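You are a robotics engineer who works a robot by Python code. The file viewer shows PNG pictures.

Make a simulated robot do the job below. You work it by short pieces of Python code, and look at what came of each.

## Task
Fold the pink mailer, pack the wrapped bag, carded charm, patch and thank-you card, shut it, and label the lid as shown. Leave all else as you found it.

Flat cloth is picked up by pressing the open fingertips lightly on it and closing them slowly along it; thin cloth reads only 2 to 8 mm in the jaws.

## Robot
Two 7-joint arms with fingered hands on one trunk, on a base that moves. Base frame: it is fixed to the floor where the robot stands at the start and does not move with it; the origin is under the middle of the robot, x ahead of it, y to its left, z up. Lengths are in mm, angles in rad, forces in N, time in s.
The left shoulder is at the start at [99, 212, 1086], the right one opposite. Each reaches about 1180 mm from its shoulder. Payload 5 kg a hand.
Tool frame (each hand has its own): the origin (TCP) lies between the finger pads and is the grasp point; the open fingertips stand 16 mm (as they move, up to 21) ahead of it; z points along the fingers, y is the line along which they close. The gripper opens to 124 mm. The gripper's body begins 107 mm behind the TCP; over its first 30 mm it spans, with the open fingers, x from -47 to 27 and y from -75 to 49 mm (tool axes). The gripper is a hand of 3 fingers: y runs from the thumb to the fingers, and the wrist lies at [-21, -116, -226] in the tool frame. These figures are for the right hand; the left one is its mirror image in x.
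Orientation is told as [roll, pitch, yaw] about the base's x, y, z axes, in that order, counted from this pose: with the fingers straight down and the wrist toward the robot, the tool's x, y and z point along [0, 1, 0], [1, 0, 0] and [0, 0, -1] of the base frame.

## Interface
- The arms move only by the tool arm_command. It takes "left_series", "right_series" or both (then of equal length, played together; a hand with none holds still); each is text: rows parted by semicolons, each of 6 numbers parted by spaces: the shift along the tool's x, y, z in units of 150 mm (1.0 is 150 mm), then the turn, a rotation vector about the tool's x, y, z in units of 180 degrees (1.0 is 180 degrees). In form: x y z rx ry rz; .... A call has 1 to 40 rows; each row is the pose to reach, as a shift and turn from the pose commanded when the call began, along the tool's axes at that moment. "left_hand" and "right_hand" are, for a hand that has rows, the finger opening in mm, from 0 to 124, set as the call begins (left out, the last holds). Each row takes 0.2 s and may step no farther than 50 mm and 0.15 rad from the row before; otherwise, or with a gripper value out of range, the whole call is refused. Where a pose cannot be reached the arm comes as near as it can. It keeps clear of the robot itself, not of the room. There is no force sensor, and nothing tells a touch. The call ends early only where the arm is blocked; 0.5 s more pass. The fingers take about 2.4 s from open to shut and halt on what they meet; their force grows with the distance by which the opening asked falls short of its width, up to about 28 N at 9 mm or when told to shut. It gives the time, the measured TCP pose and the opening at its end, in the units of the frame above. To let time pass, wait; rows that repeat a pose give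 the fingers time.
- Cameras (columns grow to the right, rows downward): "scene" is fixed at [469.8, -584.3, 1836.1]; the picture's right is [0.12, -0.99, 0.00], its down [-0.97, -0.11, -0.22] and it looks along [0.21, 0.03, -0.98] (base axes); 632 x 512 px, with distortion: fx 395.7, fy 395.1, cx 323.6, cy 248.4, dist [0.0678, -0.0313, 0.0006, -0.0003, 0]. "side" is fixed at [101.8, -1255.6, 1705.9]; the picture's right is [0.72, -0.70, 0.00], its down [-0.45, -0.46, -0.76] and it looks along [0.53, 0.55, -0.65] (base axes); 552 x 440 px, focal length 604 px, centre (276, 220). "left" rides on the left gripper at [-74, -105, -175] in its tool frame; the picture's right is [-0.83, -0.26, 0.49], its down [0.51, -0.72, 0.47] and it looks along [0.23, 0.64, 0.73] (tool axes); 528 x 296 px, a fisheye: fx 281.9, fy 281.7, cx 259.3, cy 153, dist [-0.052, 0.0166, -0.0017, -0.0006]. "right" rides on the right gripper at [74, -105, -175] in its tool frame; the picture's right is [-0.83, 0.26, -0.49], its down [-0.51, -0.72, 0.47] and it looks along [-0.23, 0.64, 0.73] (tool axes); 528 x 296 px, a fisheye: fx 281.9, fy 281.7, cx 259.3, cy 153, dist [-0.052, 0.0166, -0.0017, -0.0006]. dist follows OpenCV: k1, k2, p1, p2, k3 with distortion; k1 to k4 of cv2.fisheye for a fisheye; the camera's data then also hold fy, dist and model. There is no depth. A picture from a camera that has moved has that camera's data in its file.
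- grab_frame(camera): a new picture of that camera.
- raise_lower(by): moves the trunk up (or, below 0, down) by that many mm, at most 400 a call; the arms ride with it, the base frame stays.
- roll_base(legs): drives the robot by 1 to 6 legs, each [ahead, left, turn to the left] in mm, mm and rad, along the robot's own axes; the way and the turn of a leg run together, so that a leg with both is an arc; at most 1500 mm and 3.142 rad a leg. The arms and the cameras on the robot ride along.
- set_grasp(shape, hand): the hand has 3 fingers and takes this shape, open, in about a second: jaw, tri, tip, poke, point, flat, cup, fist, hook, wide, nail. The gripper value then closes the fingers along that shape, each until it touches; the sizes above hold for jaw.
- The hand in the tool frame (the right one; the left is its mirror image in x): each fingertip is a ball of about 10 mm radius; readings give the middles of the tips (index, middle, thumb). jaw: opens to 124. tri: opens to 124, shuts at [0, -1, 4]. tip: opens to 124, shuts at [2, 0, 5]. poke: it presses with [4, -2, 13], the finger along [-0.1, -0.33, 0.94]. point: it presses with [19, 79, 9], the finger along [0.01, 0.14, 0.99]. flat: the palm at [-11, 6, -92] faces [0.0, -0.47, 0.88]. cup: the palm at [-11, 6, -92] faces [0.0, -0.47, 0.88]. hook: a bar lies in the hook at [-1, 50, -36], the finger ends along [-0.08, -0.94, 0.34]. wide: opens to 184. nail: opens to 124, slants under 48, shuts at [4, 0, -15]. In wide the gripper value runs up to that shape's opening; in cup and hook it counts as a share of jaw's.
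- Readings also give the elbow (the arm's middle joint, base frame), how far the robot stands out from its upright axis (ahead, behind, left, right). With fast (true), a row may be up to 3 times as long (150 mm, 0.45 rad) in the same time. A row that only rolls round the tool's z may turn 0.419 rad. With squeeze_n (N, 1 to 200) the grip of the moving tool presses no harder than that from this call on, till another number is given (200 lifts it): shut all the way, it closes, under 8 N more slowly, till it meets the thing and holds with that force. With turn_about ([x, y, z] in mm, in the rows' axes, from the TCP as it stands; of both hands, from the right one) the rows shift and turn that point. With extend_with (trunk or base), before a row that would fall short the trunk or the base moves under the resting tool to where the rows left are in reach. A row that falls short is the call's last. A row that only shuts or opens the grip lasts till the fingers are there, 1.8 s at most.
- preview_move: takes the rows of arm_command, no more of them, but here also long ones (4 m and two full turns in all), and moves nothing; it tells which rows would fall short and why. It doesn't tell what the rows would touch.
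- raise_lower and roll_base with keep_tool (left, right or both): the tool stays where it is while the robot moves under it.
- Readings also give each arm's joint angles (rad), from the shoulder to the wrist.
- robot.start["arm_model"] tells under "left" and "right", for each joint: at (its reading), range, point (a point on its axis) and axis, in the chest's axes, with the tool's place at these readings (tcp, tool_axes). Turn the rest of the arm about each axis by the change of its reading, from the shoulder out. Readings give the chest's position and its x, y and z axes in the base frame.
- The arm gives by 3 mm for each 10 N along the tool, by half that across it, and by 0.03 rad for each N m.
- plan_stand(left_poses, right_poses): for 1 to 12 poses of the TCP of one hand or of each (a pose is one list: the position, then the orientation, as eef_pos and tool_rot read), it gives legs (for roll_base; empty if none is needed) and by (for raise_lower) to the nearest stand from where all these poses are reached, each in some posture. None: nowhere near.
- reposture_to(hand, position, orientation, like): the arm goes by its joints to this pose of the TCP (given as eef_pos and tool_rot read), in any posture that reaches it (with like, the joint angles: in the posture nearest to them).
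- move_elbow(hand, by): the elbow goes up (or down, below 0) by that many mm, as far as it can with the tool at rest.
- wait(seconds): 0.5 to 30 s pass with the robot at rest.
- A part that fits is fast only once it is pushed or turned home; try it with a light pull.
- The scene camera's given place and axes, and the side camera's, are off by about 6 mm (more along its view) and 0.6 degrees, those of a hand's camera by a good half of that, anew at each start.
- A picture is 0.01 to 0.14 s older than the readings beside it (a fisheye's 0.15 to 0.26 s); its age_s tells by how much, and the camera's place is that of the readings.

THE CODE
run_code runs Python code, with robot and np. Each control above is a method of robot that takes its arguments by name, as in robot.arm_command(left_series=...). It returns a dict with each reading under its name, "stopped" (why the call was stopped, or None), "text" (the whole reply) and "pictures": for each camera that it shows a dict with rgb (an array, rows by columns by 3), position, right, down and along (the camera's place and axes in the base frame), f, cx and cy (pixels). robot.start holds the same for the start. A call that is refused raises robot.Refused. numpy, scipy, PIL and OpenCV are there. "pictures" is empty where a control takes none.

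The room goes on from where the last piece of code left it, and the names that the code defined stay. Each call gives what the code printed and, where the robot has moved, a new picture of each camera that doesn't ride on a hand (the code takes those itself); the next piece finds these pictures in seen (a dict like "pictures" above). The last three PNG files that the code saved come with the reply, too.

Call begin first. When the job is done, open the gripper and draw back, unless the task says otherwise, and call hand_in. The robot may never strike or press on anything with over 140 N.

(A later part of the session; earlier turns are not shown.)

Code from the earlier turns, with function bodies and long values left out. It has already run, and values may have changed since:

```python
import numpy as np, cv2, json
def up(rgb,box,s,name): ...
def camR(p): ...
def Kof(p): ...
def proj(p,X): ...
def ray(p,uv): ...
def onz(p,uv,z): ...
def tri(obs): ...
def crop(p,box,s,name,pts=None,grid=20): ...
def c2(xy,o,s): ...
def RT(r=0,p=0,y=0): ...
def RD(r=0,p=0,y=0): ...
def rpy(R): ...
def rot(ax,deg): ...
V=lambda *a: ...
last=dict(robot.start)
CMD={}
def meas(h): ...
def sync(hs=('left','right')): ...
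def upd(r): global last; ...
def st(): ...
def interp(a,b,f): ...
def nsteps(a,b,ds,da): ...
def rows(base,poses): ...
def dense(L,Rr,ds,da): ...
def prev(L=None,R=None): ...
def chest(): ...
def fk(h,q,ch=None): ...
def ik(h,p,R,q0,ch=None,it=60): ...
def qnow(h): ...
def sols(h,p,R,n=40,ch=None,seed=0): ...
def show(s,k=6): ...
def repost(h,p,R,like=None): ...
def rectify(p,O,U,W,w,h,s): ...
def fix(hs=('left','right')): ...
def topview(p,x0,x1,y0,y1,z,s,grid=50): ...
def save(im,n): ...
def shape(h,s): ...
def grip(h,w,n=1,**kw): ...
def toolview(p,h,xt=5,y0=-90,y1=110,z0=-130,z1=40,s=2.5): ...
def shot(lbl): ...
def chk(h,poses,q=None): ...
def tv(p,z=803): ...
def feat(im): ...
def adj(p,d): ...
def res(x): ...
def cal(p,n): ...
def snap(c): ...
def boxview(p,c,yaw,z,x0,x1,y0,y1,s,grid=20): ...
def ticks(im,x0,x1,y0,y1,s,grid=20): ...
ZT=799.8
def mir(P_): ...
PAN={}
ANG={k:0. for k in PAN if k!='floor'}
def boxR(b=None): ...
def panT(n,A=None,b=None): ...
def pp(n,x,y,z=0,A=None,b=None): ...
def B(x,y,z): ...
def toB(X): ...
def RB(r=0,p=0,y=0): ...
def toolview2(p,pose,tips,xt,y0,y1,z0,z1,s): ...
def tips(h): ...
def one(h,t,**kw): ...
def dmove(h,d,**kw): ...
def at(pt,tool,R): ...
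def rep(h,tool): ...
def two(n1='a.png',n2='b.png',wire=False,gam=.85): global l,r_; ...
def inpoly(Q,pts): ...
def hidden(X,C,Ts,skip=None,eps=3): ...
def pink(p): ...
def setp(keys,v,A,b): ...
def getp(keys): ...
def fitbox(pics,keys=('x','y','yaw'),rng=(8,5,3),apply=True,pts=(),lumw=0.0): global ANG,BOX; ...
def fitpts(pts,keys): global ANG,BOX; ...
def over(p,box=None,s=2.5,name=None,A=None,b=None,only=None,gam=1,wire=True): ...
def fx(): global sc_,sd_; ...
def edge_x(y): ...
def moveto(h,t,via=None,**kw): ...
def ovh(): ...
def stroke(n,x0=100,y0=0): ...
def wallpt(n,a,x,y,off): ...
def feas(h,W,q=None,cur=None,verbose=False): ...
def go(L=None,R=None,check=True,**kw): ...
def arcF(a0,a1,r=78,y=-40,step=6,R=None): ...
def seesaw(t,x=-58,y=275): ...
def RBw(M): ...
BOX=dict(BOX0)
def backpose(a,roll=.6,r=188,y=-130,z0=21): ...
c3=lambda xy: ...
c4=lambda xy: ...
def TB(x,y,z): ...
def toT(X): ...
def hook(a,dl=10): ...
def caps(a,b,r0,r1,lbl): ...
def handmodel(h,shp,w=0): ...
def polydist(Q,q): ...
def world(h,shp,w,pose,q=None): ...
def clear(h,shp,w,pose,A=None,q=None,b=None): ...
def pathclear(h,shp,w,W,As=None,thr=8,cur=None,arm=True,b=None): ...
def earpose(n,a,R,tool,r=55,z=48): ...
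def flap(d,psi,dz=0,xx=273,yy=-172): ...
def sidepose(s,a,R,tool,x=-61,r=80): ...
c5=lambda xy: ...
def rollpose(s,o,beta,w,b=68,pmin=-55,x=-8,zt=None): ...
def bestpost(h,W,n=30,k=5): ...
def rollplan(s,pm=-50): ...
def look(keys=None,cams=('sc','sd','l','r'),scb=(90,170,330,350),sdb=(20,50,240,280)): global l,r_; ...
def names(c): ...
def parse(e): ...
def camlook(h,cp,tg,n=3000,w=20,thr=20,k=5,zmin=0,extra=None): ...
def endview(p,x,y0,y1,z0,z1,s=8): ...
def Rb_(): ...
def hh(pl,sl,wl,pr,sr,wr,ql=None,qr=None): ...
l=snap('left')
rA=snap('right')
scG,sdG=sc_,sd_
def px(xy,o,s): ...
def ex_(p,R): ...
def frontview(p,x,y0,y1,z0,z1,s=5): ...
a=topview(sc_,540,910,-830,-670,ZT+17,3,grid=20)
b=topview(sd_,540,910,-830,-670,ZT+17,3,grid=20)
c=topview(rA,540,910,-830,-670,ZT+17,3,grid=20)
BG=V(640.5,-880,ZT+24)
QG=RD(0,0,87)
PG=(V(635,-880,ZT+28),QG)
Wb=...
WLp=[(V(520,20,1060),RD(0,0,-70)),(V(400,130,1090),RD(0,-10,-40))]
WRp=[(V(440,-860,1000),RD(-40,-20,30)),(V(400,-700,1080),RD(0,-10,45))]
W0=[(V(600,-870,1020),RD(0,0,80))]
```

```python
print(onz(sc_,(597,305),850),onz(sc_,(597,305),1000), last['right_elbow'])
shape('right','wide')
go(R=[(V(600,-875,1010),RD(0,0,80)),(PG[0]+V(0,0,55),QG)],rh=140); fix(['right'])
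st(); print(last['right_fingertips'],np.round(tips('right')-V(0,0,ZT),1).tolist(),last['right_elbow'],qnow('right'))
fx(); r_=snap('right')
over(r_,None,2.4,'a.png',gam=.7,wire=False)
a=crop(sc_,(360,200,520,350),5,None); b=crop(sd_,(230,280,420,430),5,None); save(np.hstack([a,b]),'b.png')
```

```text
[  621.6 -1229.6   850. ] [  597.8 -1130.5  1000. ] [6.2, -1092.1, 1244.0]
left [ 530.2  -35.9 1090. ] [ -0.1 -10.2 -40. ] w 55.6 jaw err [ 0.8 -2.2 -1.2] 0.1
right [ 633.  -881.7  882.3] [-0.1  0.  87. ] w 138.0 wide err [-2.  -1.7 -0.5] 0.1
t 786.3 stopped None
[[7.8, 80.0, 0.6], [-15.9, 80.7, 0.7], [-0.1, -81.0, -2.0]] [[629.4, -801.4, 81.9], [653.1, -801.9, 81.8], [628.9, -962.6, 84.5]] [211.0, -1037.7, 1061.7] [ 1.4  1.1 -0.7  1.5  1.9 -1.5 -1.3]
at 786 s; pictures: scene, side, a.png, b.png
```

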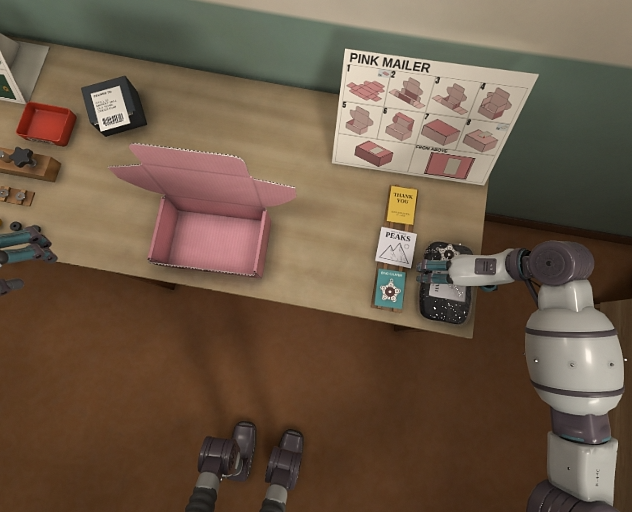

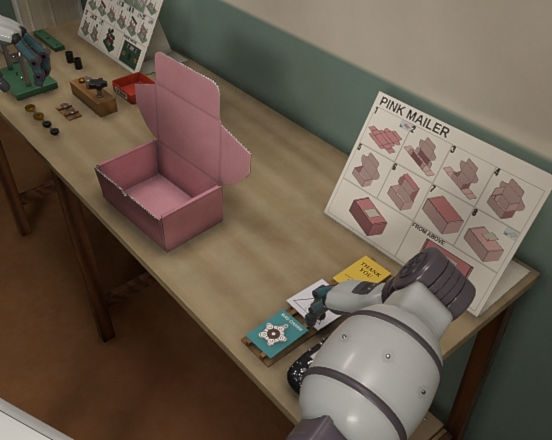

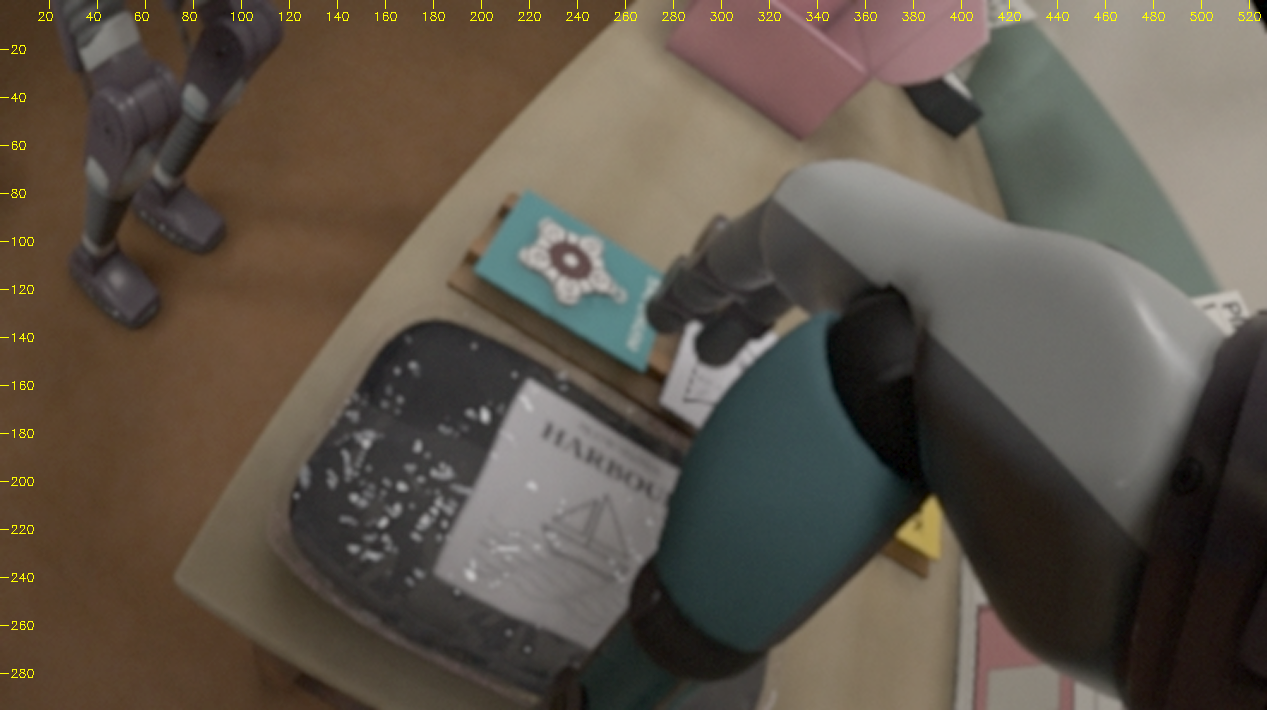

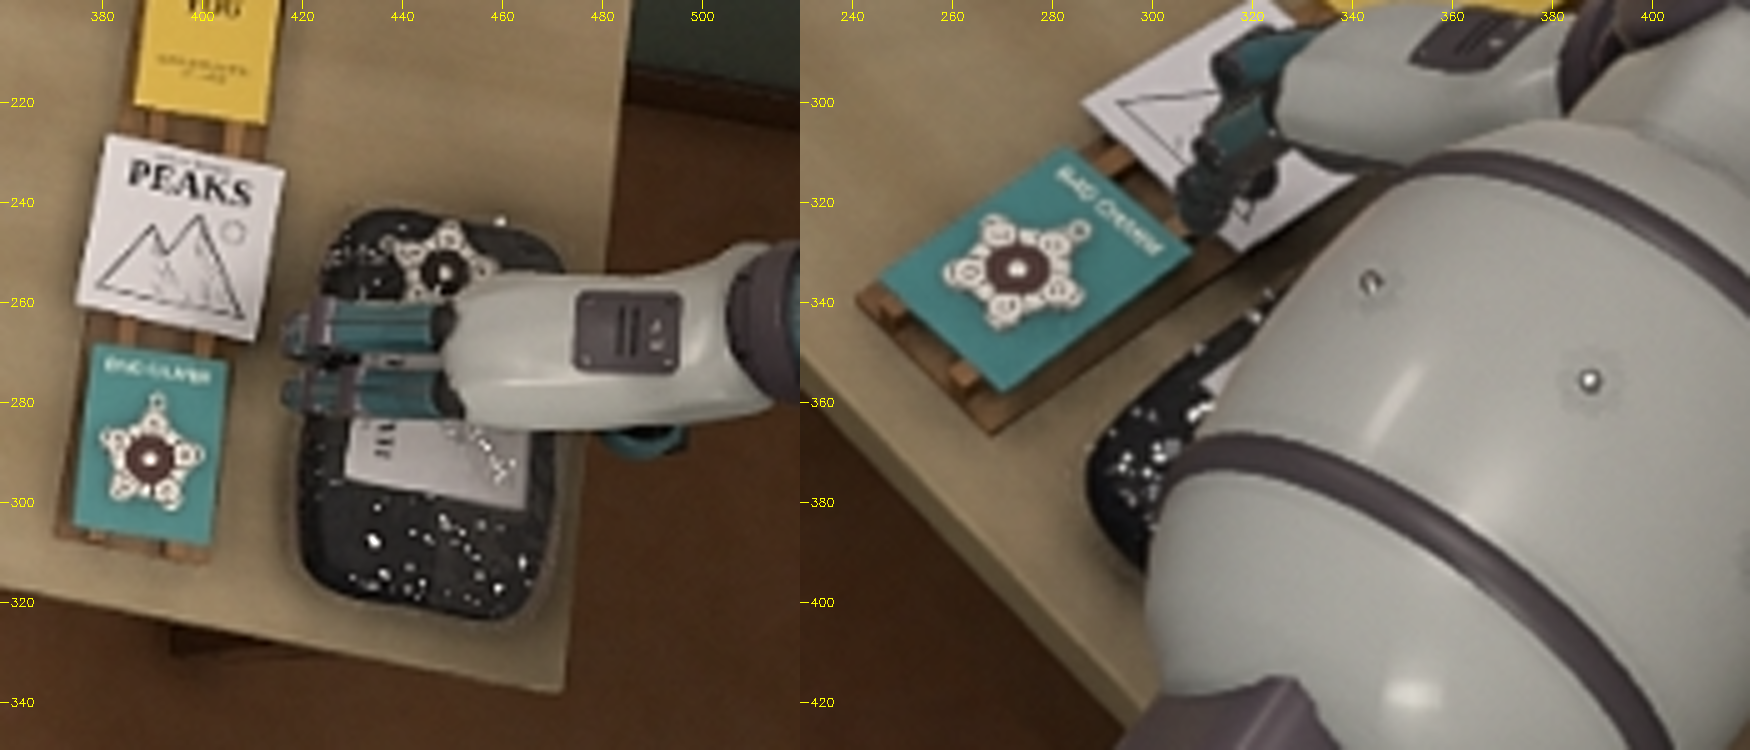

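```python
pr_,Rr_=CMD['right']
go(R=(pr_+V(2,1,-58),Rr_),ds=20); print(np.round(tips('right')-V(0,0,ZT),1).tolist())
grip('right',100,n=4,squeeze_n=24)
print(last['right_width'],last['right_fingertips'],np.round(tips('right')-V(0,0,ZT),1).tolist())
GB=meas('right')
pr_,Rr_=CMD['right']
go(R=(pr_+V(0,0,30),Rr_),ds=8)
print(last['right_width'],last['right_fingertips']); st()
fx(); r_=snap('right')
over(r_,None,2.4,'a.png',gam=.7,wire=False)
a=crop(sc_,(360,200,520,350),5,None); b=crop(sd_,(230,280,420,430),5,None); save(np.hstack([a,b]),'b.png')
```

```text
[[632.0, -799.9, 21.5], [655.8, -800.4, 21.3], [631.6, -961.1, 23.9]]
127.3 [[9.2, 72.8, 2.5], [-15.9, 71.2, 4.1], [-0.3, -76.1, 0.2]] [[630.8, -806.9, 22.0], [655.7, -809.8, 20.2], [632.6, -956.1, 24.4]]
118.8 [[9.5, 76.1, 2.1], [-16.3, 72.6, 4.1], [0.6, -73.4, 1.3]]
left [ 530.1  -35.8 1090. ] [ -0.1 -10.2 -40. ] w 55.6 jaw err [ 0.7 -2.1 -1.2] 0.1
right [ 635.8 -879.5  852.1] [ 0.2 -0.1 87.1] w 118.8 wide err [-1.2 -0.5 -2.7] 0.3
t 789.9 stopped None
at 790 s; pictures: scene, side, a.png, b.png
```

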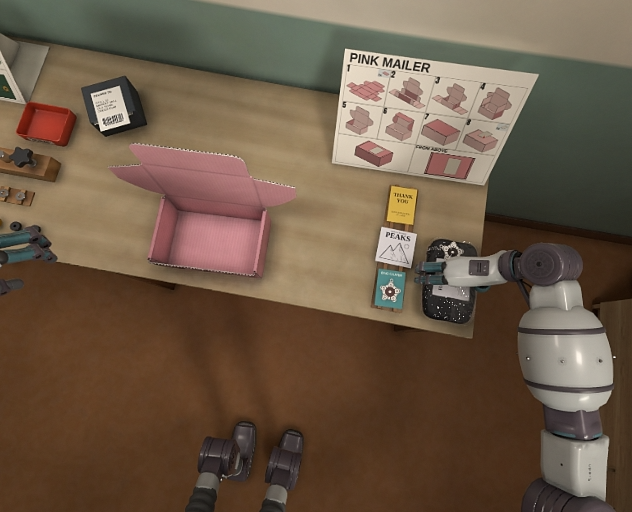

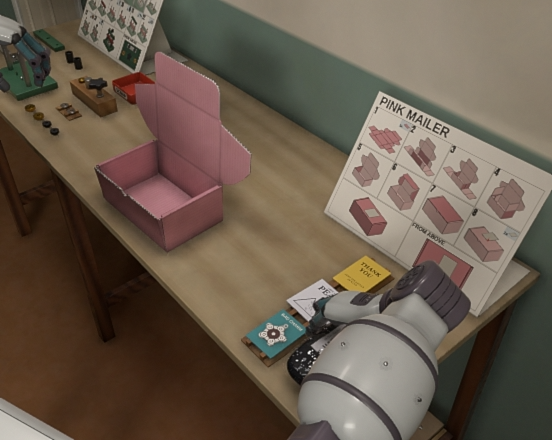

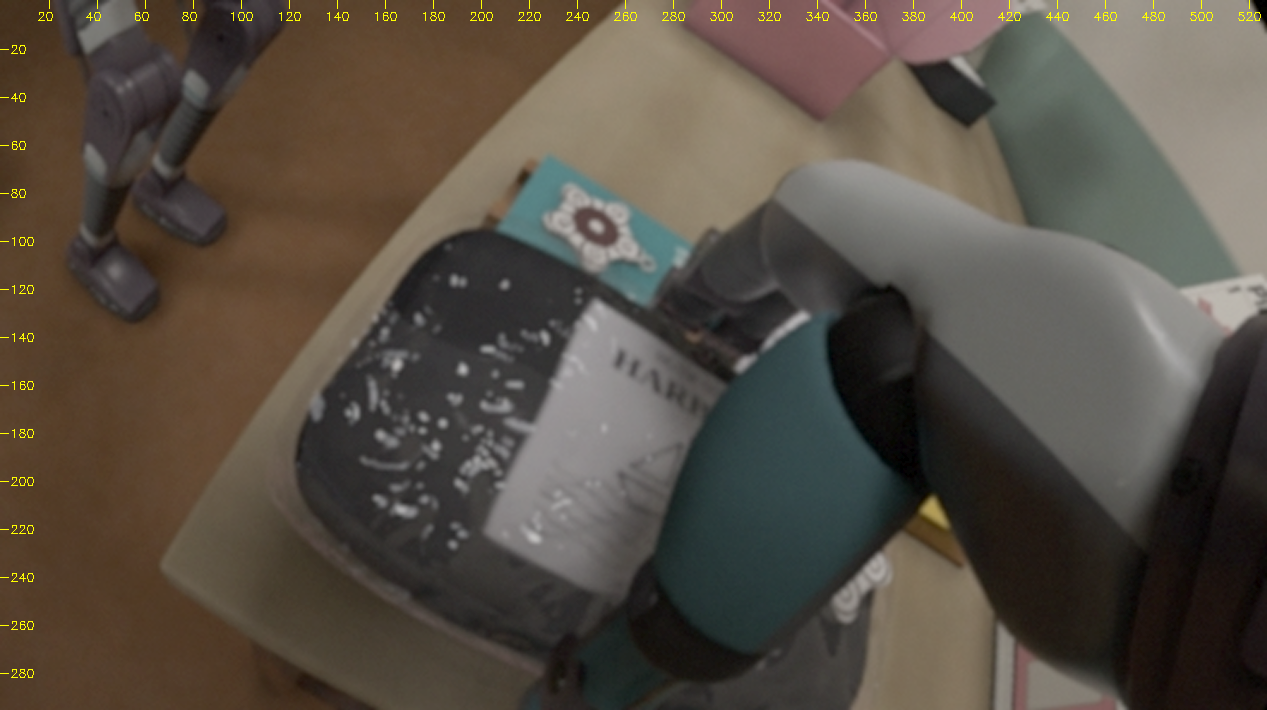

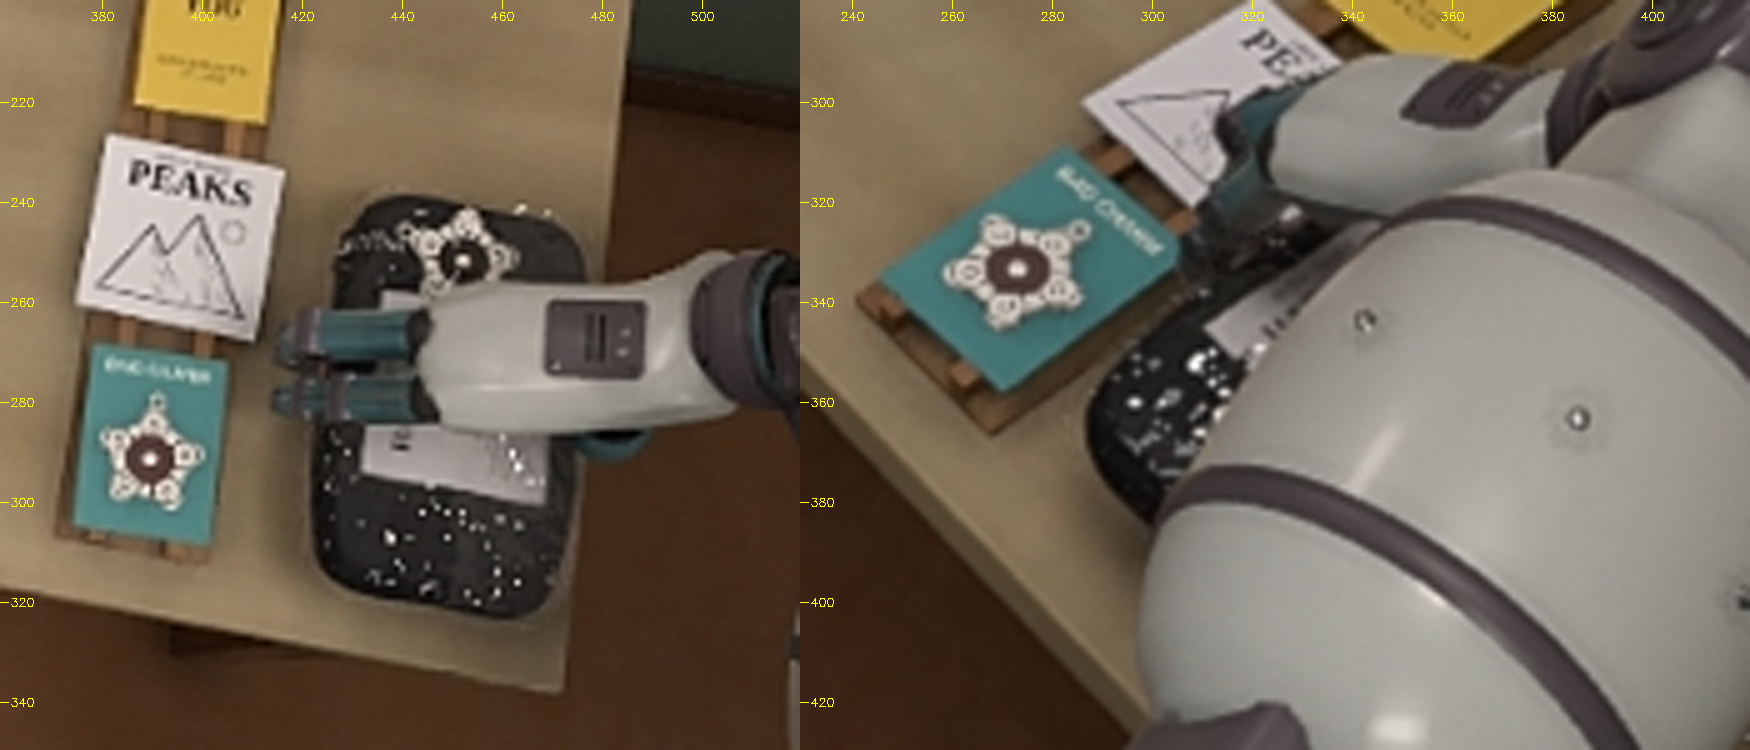

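```python
BT=(GB[1].T@(BG-GB[0]))  # bag centre in the tool frame
print(BT)
for pi_ in (-10,-15,-20,-25,-30,-35,-40):
    for z in (50,60,70,80,90,100):
        best=max((min(v for k,v in clear('right','jaw',129,(B(x,0,z),RB(0,pi_,0)),ANG,None,None).items() if k[1]!='table'),x) for x in np.arange(-10,16,1.))
        print('(%d,%d): %.1f@%d'%(pi_,z,*best),end='  ')
    print()
pr_,Rr_=CMD['right']
Wc=[(pr_+V(0,0,130),Rr_),(V(600,-600,ZT+190),RD(0,-3,45)),(B(-25,-40,175),RB(0,-15,0))]
print(feas('right',Wc,verbose=True)); pathclear('right','jaw',129,Wc,thr=20)
# bag corners against the box along the way
def bagpts(ps,n=7):
    U=np.array([(a,b,c) for a in np.linspace(-104,104,n) for b in np.linspace(-65,65,5) for c in(-24,24)])+BT
    return ps[0]+U@ps[1].T
def ptclear(X):
    out={}
    for n in PAN:
        R,t=panT(n,None,None); L_=(X-t)@R; out[n]=np.hypot(polydist(PAN[n][3],L_[:,:2]),L_[:,2]).min()
    k=min(out,key=out.get); return k,round(out[k],1)
cur=Wc[1]
print([ptclear(bagpts(interp(Wc[1],Wc[2],f_))) for f_ in np.linspace(0,1,8)])
```

```text
[-4.3  0.3  0.5]
(-10,50): -4.4@1  (-10,60): -3.8@1  (-10,70): -3.2@1  (-10,80): -2.5@2  (-10,90): -1.2@1  (-10,100): -0.2@1  
(-15,50): -3.7@2  (-15,60): -3.1@2  (-15,70): -2.5@2  (-15,80): -1.9@2  (-15,90): -1.0@3  (-15,100): 1.1@2  
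(-20,50): -2.5@3  (-20,60): -1.9@3  (-20,70): -1.3@3  (-20,80): -0.7@3  (-20,90): 0.3@4  (-20,100): 1.4@4  
(-25,50): -2.3@5  (-25,60): -1.0@5  (-25,70): 0.5@4  (-25,80): 1.1@4  (-25,90): 2.0@5  (-25,100): 3.2@5  
(-30,50): -3.5@9  (-30,60): -1.8@8  (-30,70): 0.1@7  (-30,80): 2.8@6  (-30,90): 4.0@6  (-30,100): 5.1@6  
(-35,50): -8.2@15  (-35,60): -2.3@13  (-35,70): -0.1@12  (-35,80): 2.2@10  (-35,90): 5.1@9  (-35,100): 6.9@8  
(-40,50): -10.5@15  (-40,60): -6.6@15  (-40,70): -2.6@15  (-40,80): 1.6@15  (-40,90): 4.4@13  (-40,100): 7.4@12  
right ok margin 0.16 lowest elbow 983 [1.57, 0.29, -1.15, 2.09, 0.27, -1.84, 1.21]
True
right clear: 
[('oR', np.float64(105.6)), ('oR', np.float64(77.4)), ('oR', np.float64(66.1)), ('F', np.float64(60.0)), ('F', np.float64(53.3)), ('dR', np.float64(46.1)), ('F', np.float64(40.7)), ('rR', np.float64(36.1))]
at 790 s; pictures: none, as the robot has not moved
```

```python
go(R=Wc,ds=25,da=.09); fix(['right'])
WLp=[(B(-80,270,250),RB(0,0,-75)),(B(-10,235,170),RB(0,-10,-90))]
print(feas('left',WLp,verbose=True)); pathclear('left','jaw',100,WLp,thr=30)
go(L=WLp,lh=110)
QB=RB(0,-28,0)
Wd=[(B(-8,4.3,160),QB)]
print([ptclear(bagpts(w_)) for w_ in Wd]); go(R=Wd,ds=10,da=.05); fix(['right'])
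print(last['right_fingertips'],np.round([toB(t) for t in tips('right')],1).tolist()); st()
look(('x','y','yaw'),scb=(100,120,320,300),sdb=(70,40,270,260))
```

```text
left ok margin 0.35 lowest elbow 1157 [1.8, 1.23, -1.26, 1.57, 2.26, -1.34, -1.29]
True
left clear: 
[('rR', np.float64(17.4))]
[[8.4, 72.9, 3.5], [-15.2, 71.2, 4.5], [0.1, -75.2, 0.8]] [[59.2, 11.4, 192.8], [58.3, -12.2, 191.2], [-72.7, 2.0, 125.5]]
left [670.1 -46.9 968.7] [  0.  -10.  -90.8] w 107.8 jaw err [ 0.8 -1.  -1.1] 0.0
right [ 669.6 -278.5  961.4] [ -0.3 -28.1  -0.2] w 118.2 wide err [ 1.2 -1.9  1.6] 0.4
t 802.7 stopped None
fit {'x': 675.5, 'y': -278.6, 'yaw': -1.1} n 534 med 0.83
at 803 s; pictures: scene, side, a.png, b.png, c.png
```

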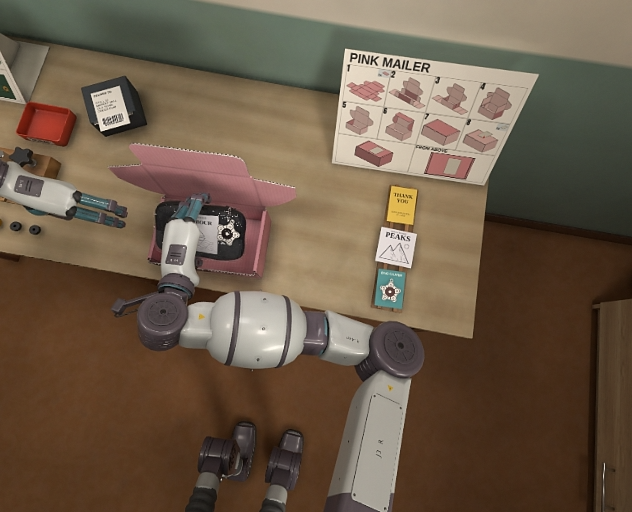

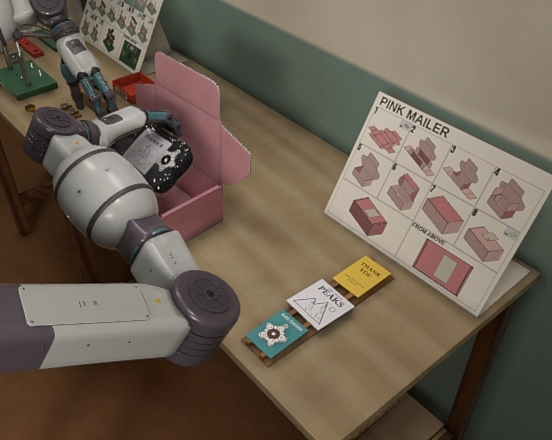

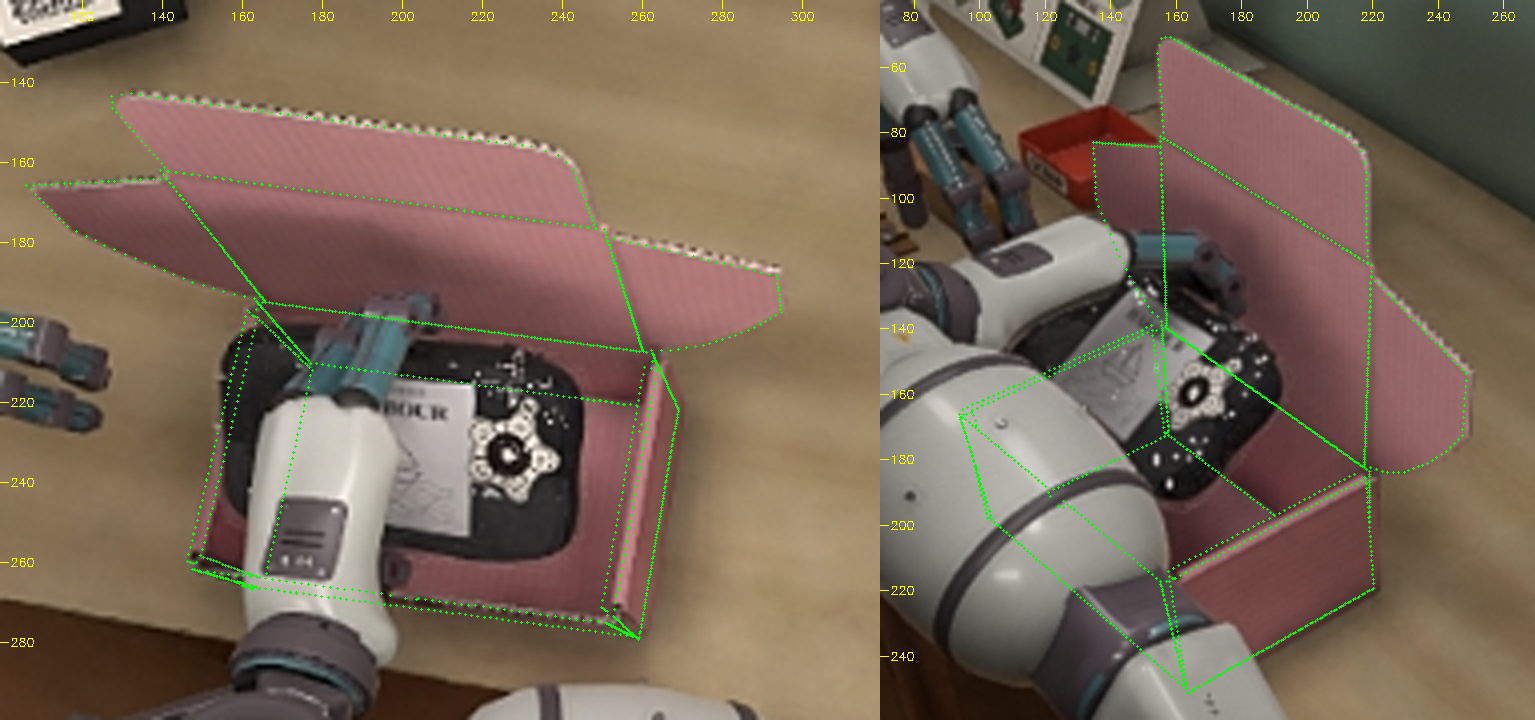

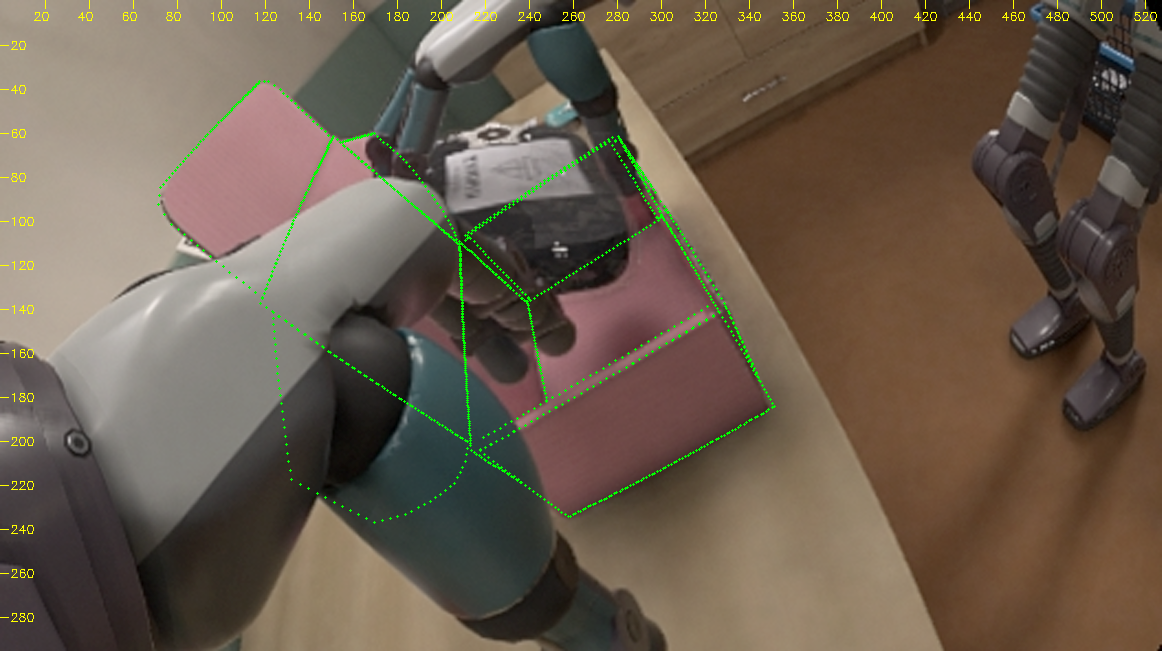

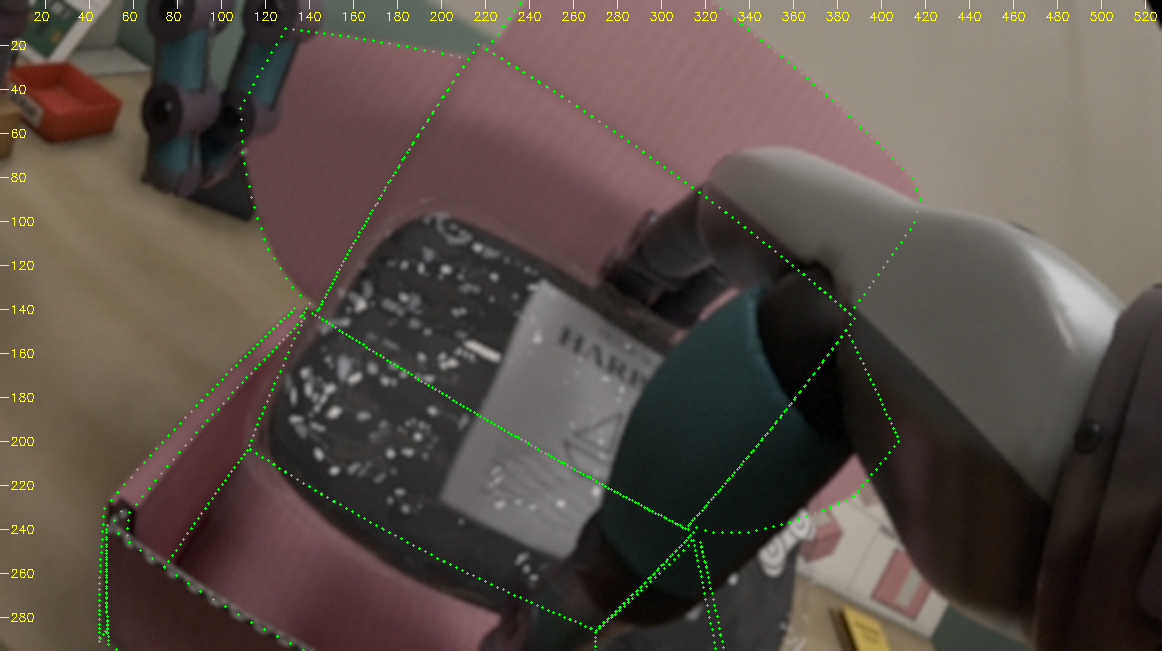

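```python
BOX['c'][:2]=(676,-280.5); BOX['yaw']=-0.7; QB=RB(0,-28,0)
def sideview(p,y,x0,x1,z0,z1,s=4,fromleft=True):
    # seen from the left side: box +x to the picture's left
    im=(rectify(p,B(x1,y,z1),Rb_()@V(-1,0,0),V(0,0,-1),x1-x0,z1-z0,s) if fromleft else rectify(p,B(x0,y,z1),Rb_()@V(1,0,0),V(0,0,-1),x1-x0,z1-z0,s)).copy()
    im=np.clip((im/255.)**0.7*255,0,255).astype(np.uint8)
    for x_ in range(int(np.ceil(x0/20))*20,x1,20):
        X=int(((x1-x_) if fromleft else (x_-x0))*s); cv2.line(im,(X,0),(X,8),(255,255,0),1); cv2.putText(im,str(x_),(X-12,20),0,.4,(255,255,0),1)
    for z in range(int(np.ceil(z0/20))*20,z1,20):
        Y=int((z1-z)*s); cv2.line(im,(0,Y),(8,Y),(255,255,0),1); cv2.putText(im,str(z),(10,Y+4),0,.4,(255,255,0),1)
    return im
go(L=(B(20,235,215),RB(0,-14,-90)))
go(R=[(B(2,4.3,140),QB),(B(5,4.3,112),QB)],ds=8); fix(['right'])
print(np.round([toB(t) for t in tips('right')],1).tolist(),last['right_elbow'])
look(None,scb=(100,120,320,300),sdb=(70,40,270,260))
save(sideview(l,0,-130,130,0,240),'c.png')
```

```text
[[72.0, 12.2, 143.5], [70.9, -11.3, 141.7], [-60.1, 4.8, 76.4]] [432.0, -723.7, 951.5]
at 806 s; pictures: scene, side, a.png, b.png, c.png
```

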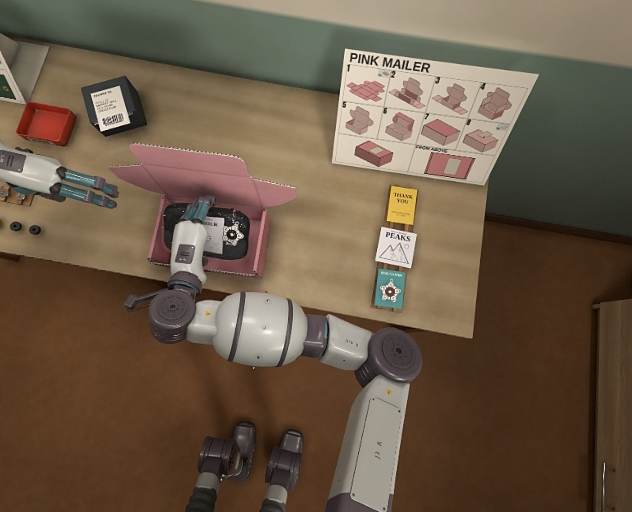

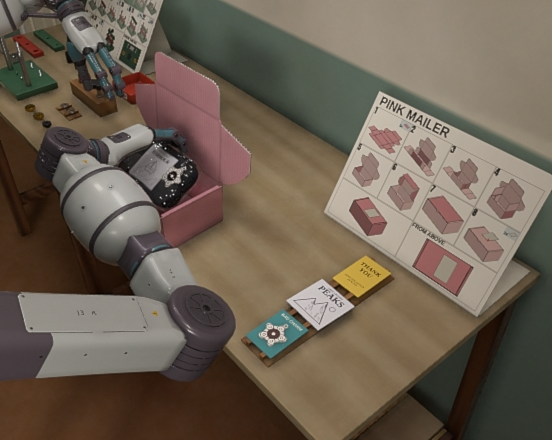

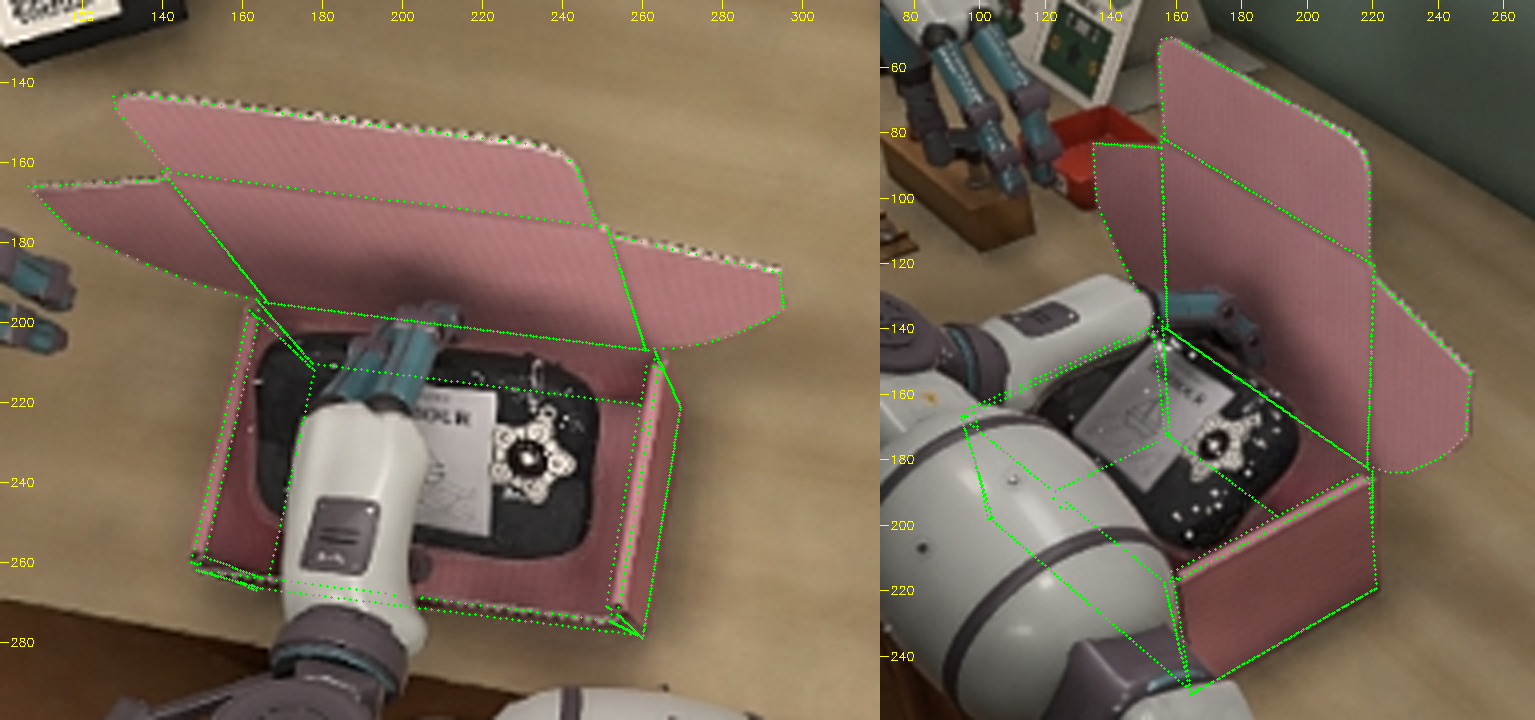

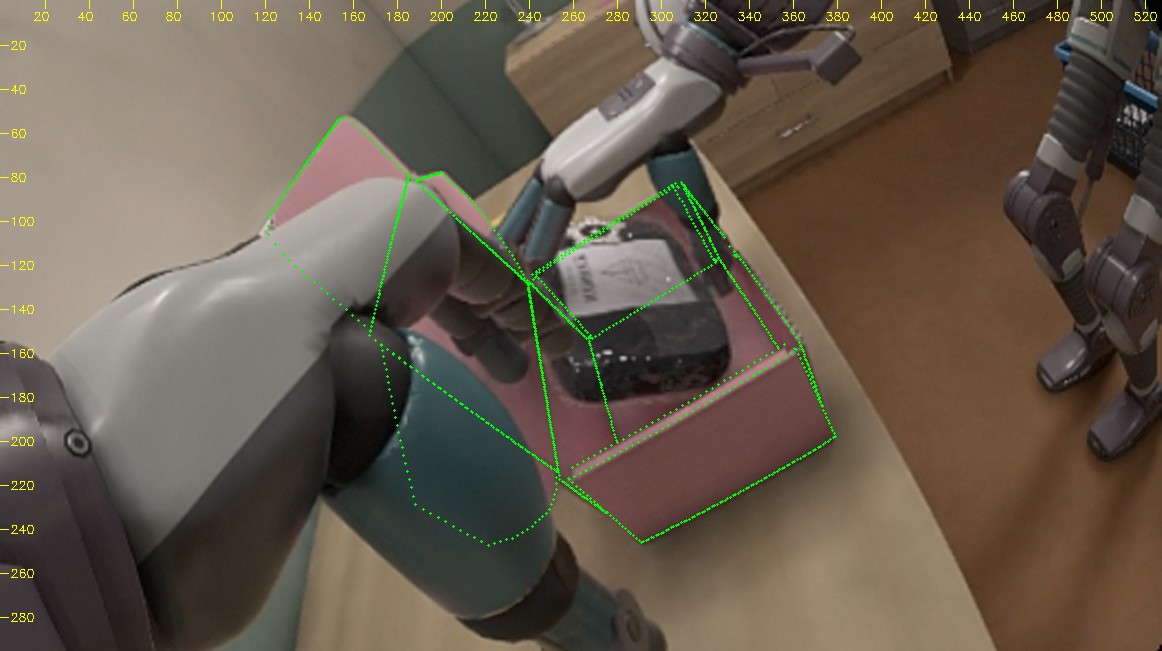

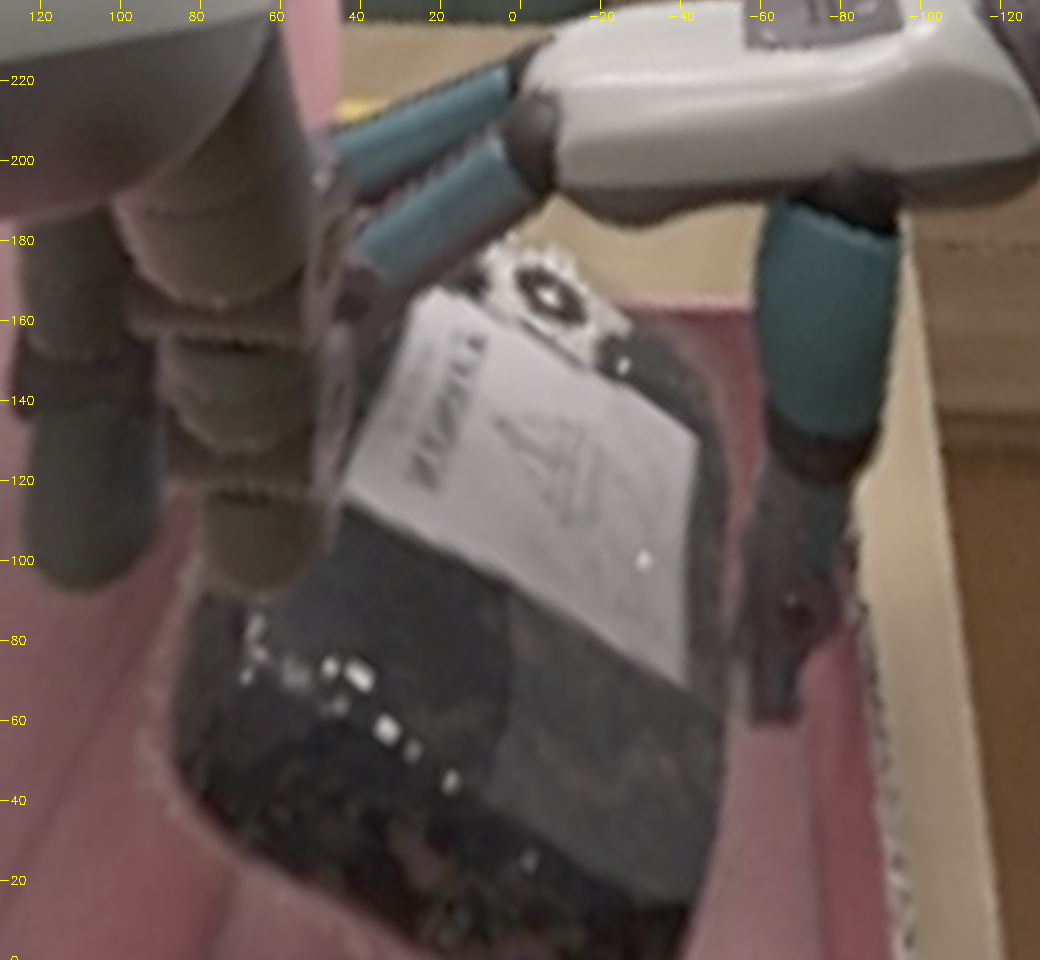

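```python
go(L=(B(35,235,215),RB(0,-14,-90)))
go(R=[(B(7,3.5,92),QB),(B(8.5,3.5,72),QB)],ds=6)
print(np.round([toB(t) for t in tips('right')],1).tolist(),last['right_elbow']); st()
look(None,scb=(100,120,320,300),sdb=(70,40,270,260))
save(sideview(l,0,-130,130,0,240),'c.png')
```

```text
[[74.4, 10.2, 105.7], [74.0, -14.7, 103.6], [-57.4, 2.4, 39.9]] [422.4, -726.5, 938.5]
left [ 714.1  -47.4 1014.1] [ -0.1 -13.8 -90.8] w 107.8 jaw err [ 0.2 -1.5 -0.7] 0.2
right [ 684.2 -278.4  874.8] [  0.3 -27.6  -1.1] w 119.2 wide err [-0.3 -1.3  3. ] 0.5
t 808.7 stopped None
at 809 s; pictures: scene, side, a.png, b.png, c.png
```

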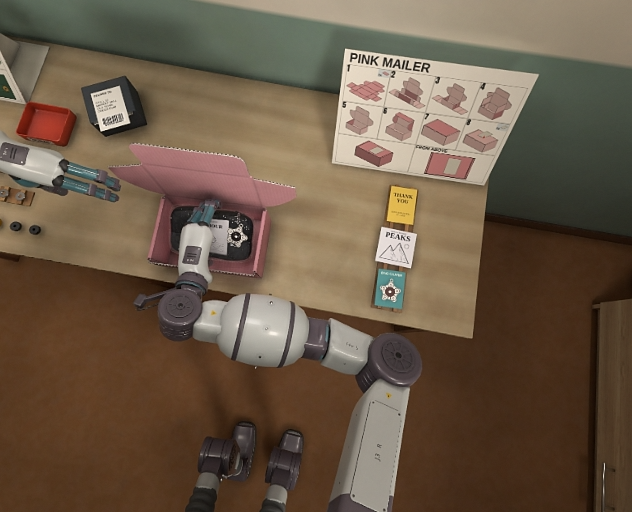

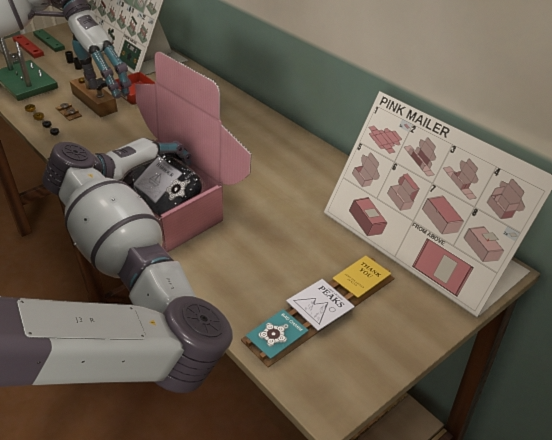

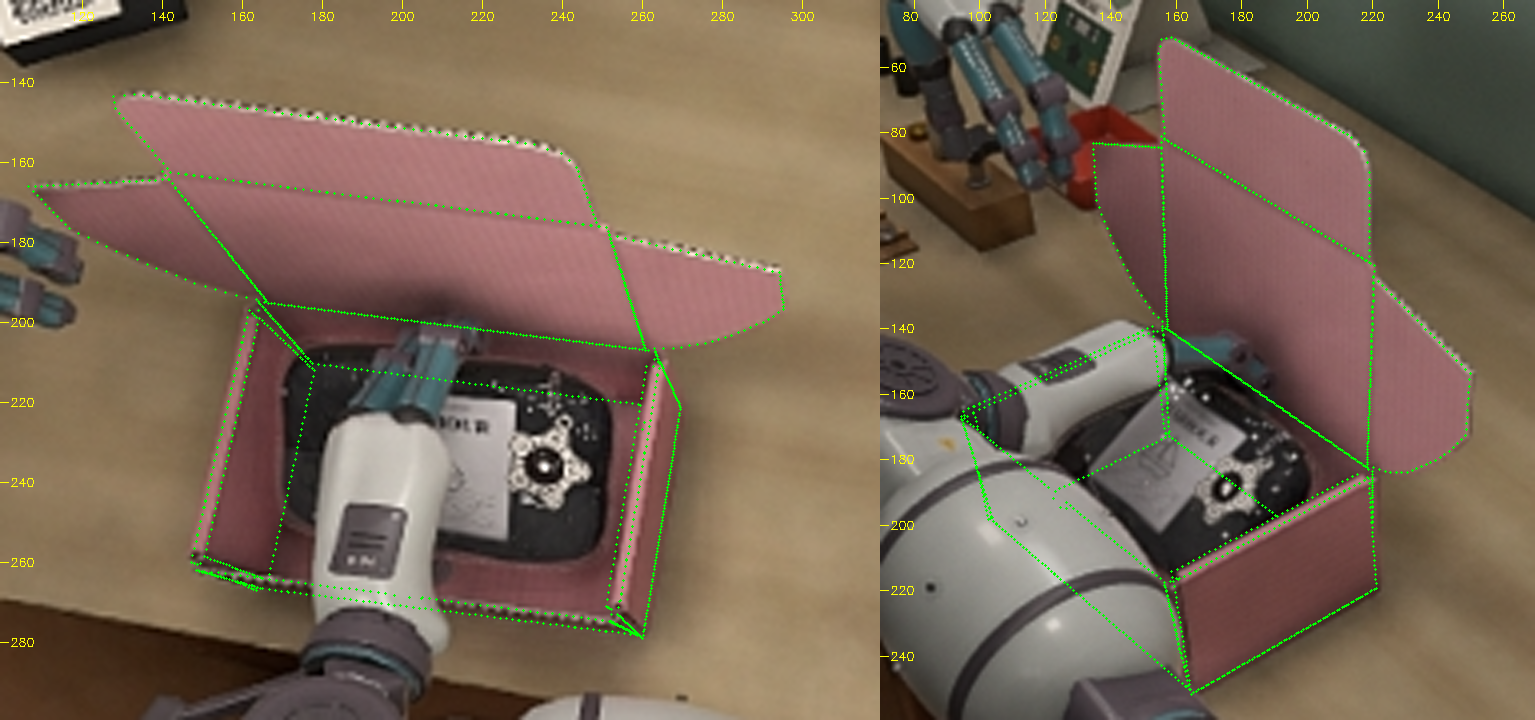

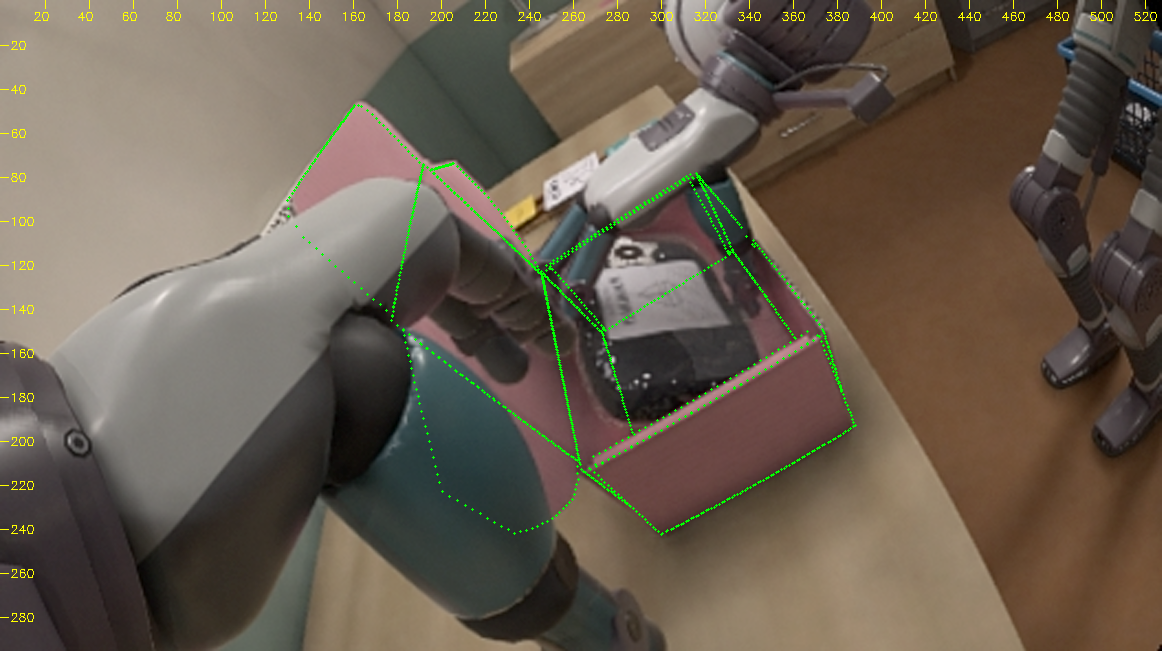

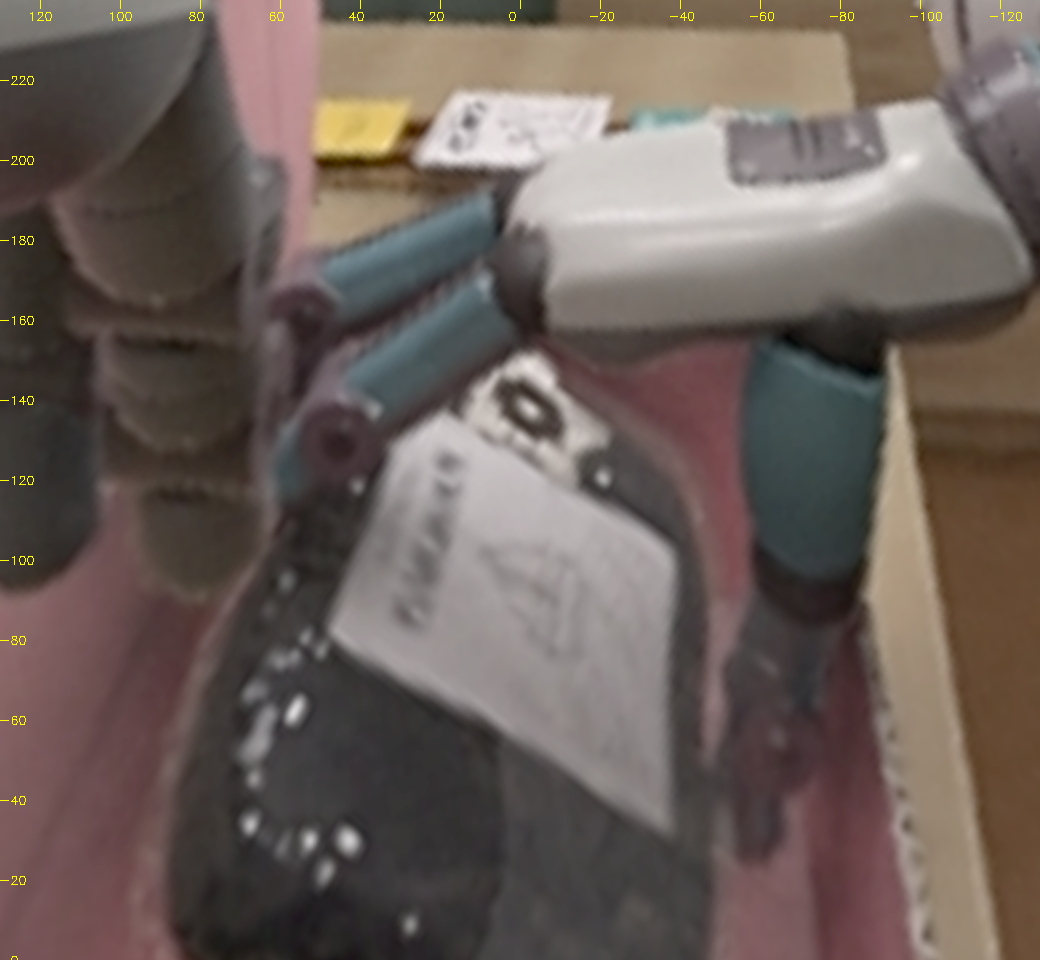

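```python
go(R=(B(9,4.5,60),QB),ds=5); st()
l=snap('left'); a=sideview(l,0,-130,130,0,240,3)
go(R=CMD['right'],rh=132,hold=3)
print(last['right_fingertips'],last['right_width'])
look(None,scb=(100,120,320,300),sdb=(70,40,270,260))
save(np.hstack([a,sideview(l,0,-130,130,0,240,3)]),'c.png')
```

```text
left [ 713.9  -47.7 1014.5] [ -0.1 -13.8 -90.8] w 107.8 jaw err [ 0.  -1.8 -0.3] 0.2
right [ 684.7 -276.7  871.1] [  0.9 -26.4  -1. ] w 119.1 wide err [-0.4 -0.6 11.3] 1.8
t 809.8 stopped None
[[8.0, 76.9, 0.5], [-16.0, 77.3, 0.1], [-0.9, -74.5, 1.0]] 136.6
at 812 s; pictures: scene, side, a.png, b.png, c.png
```

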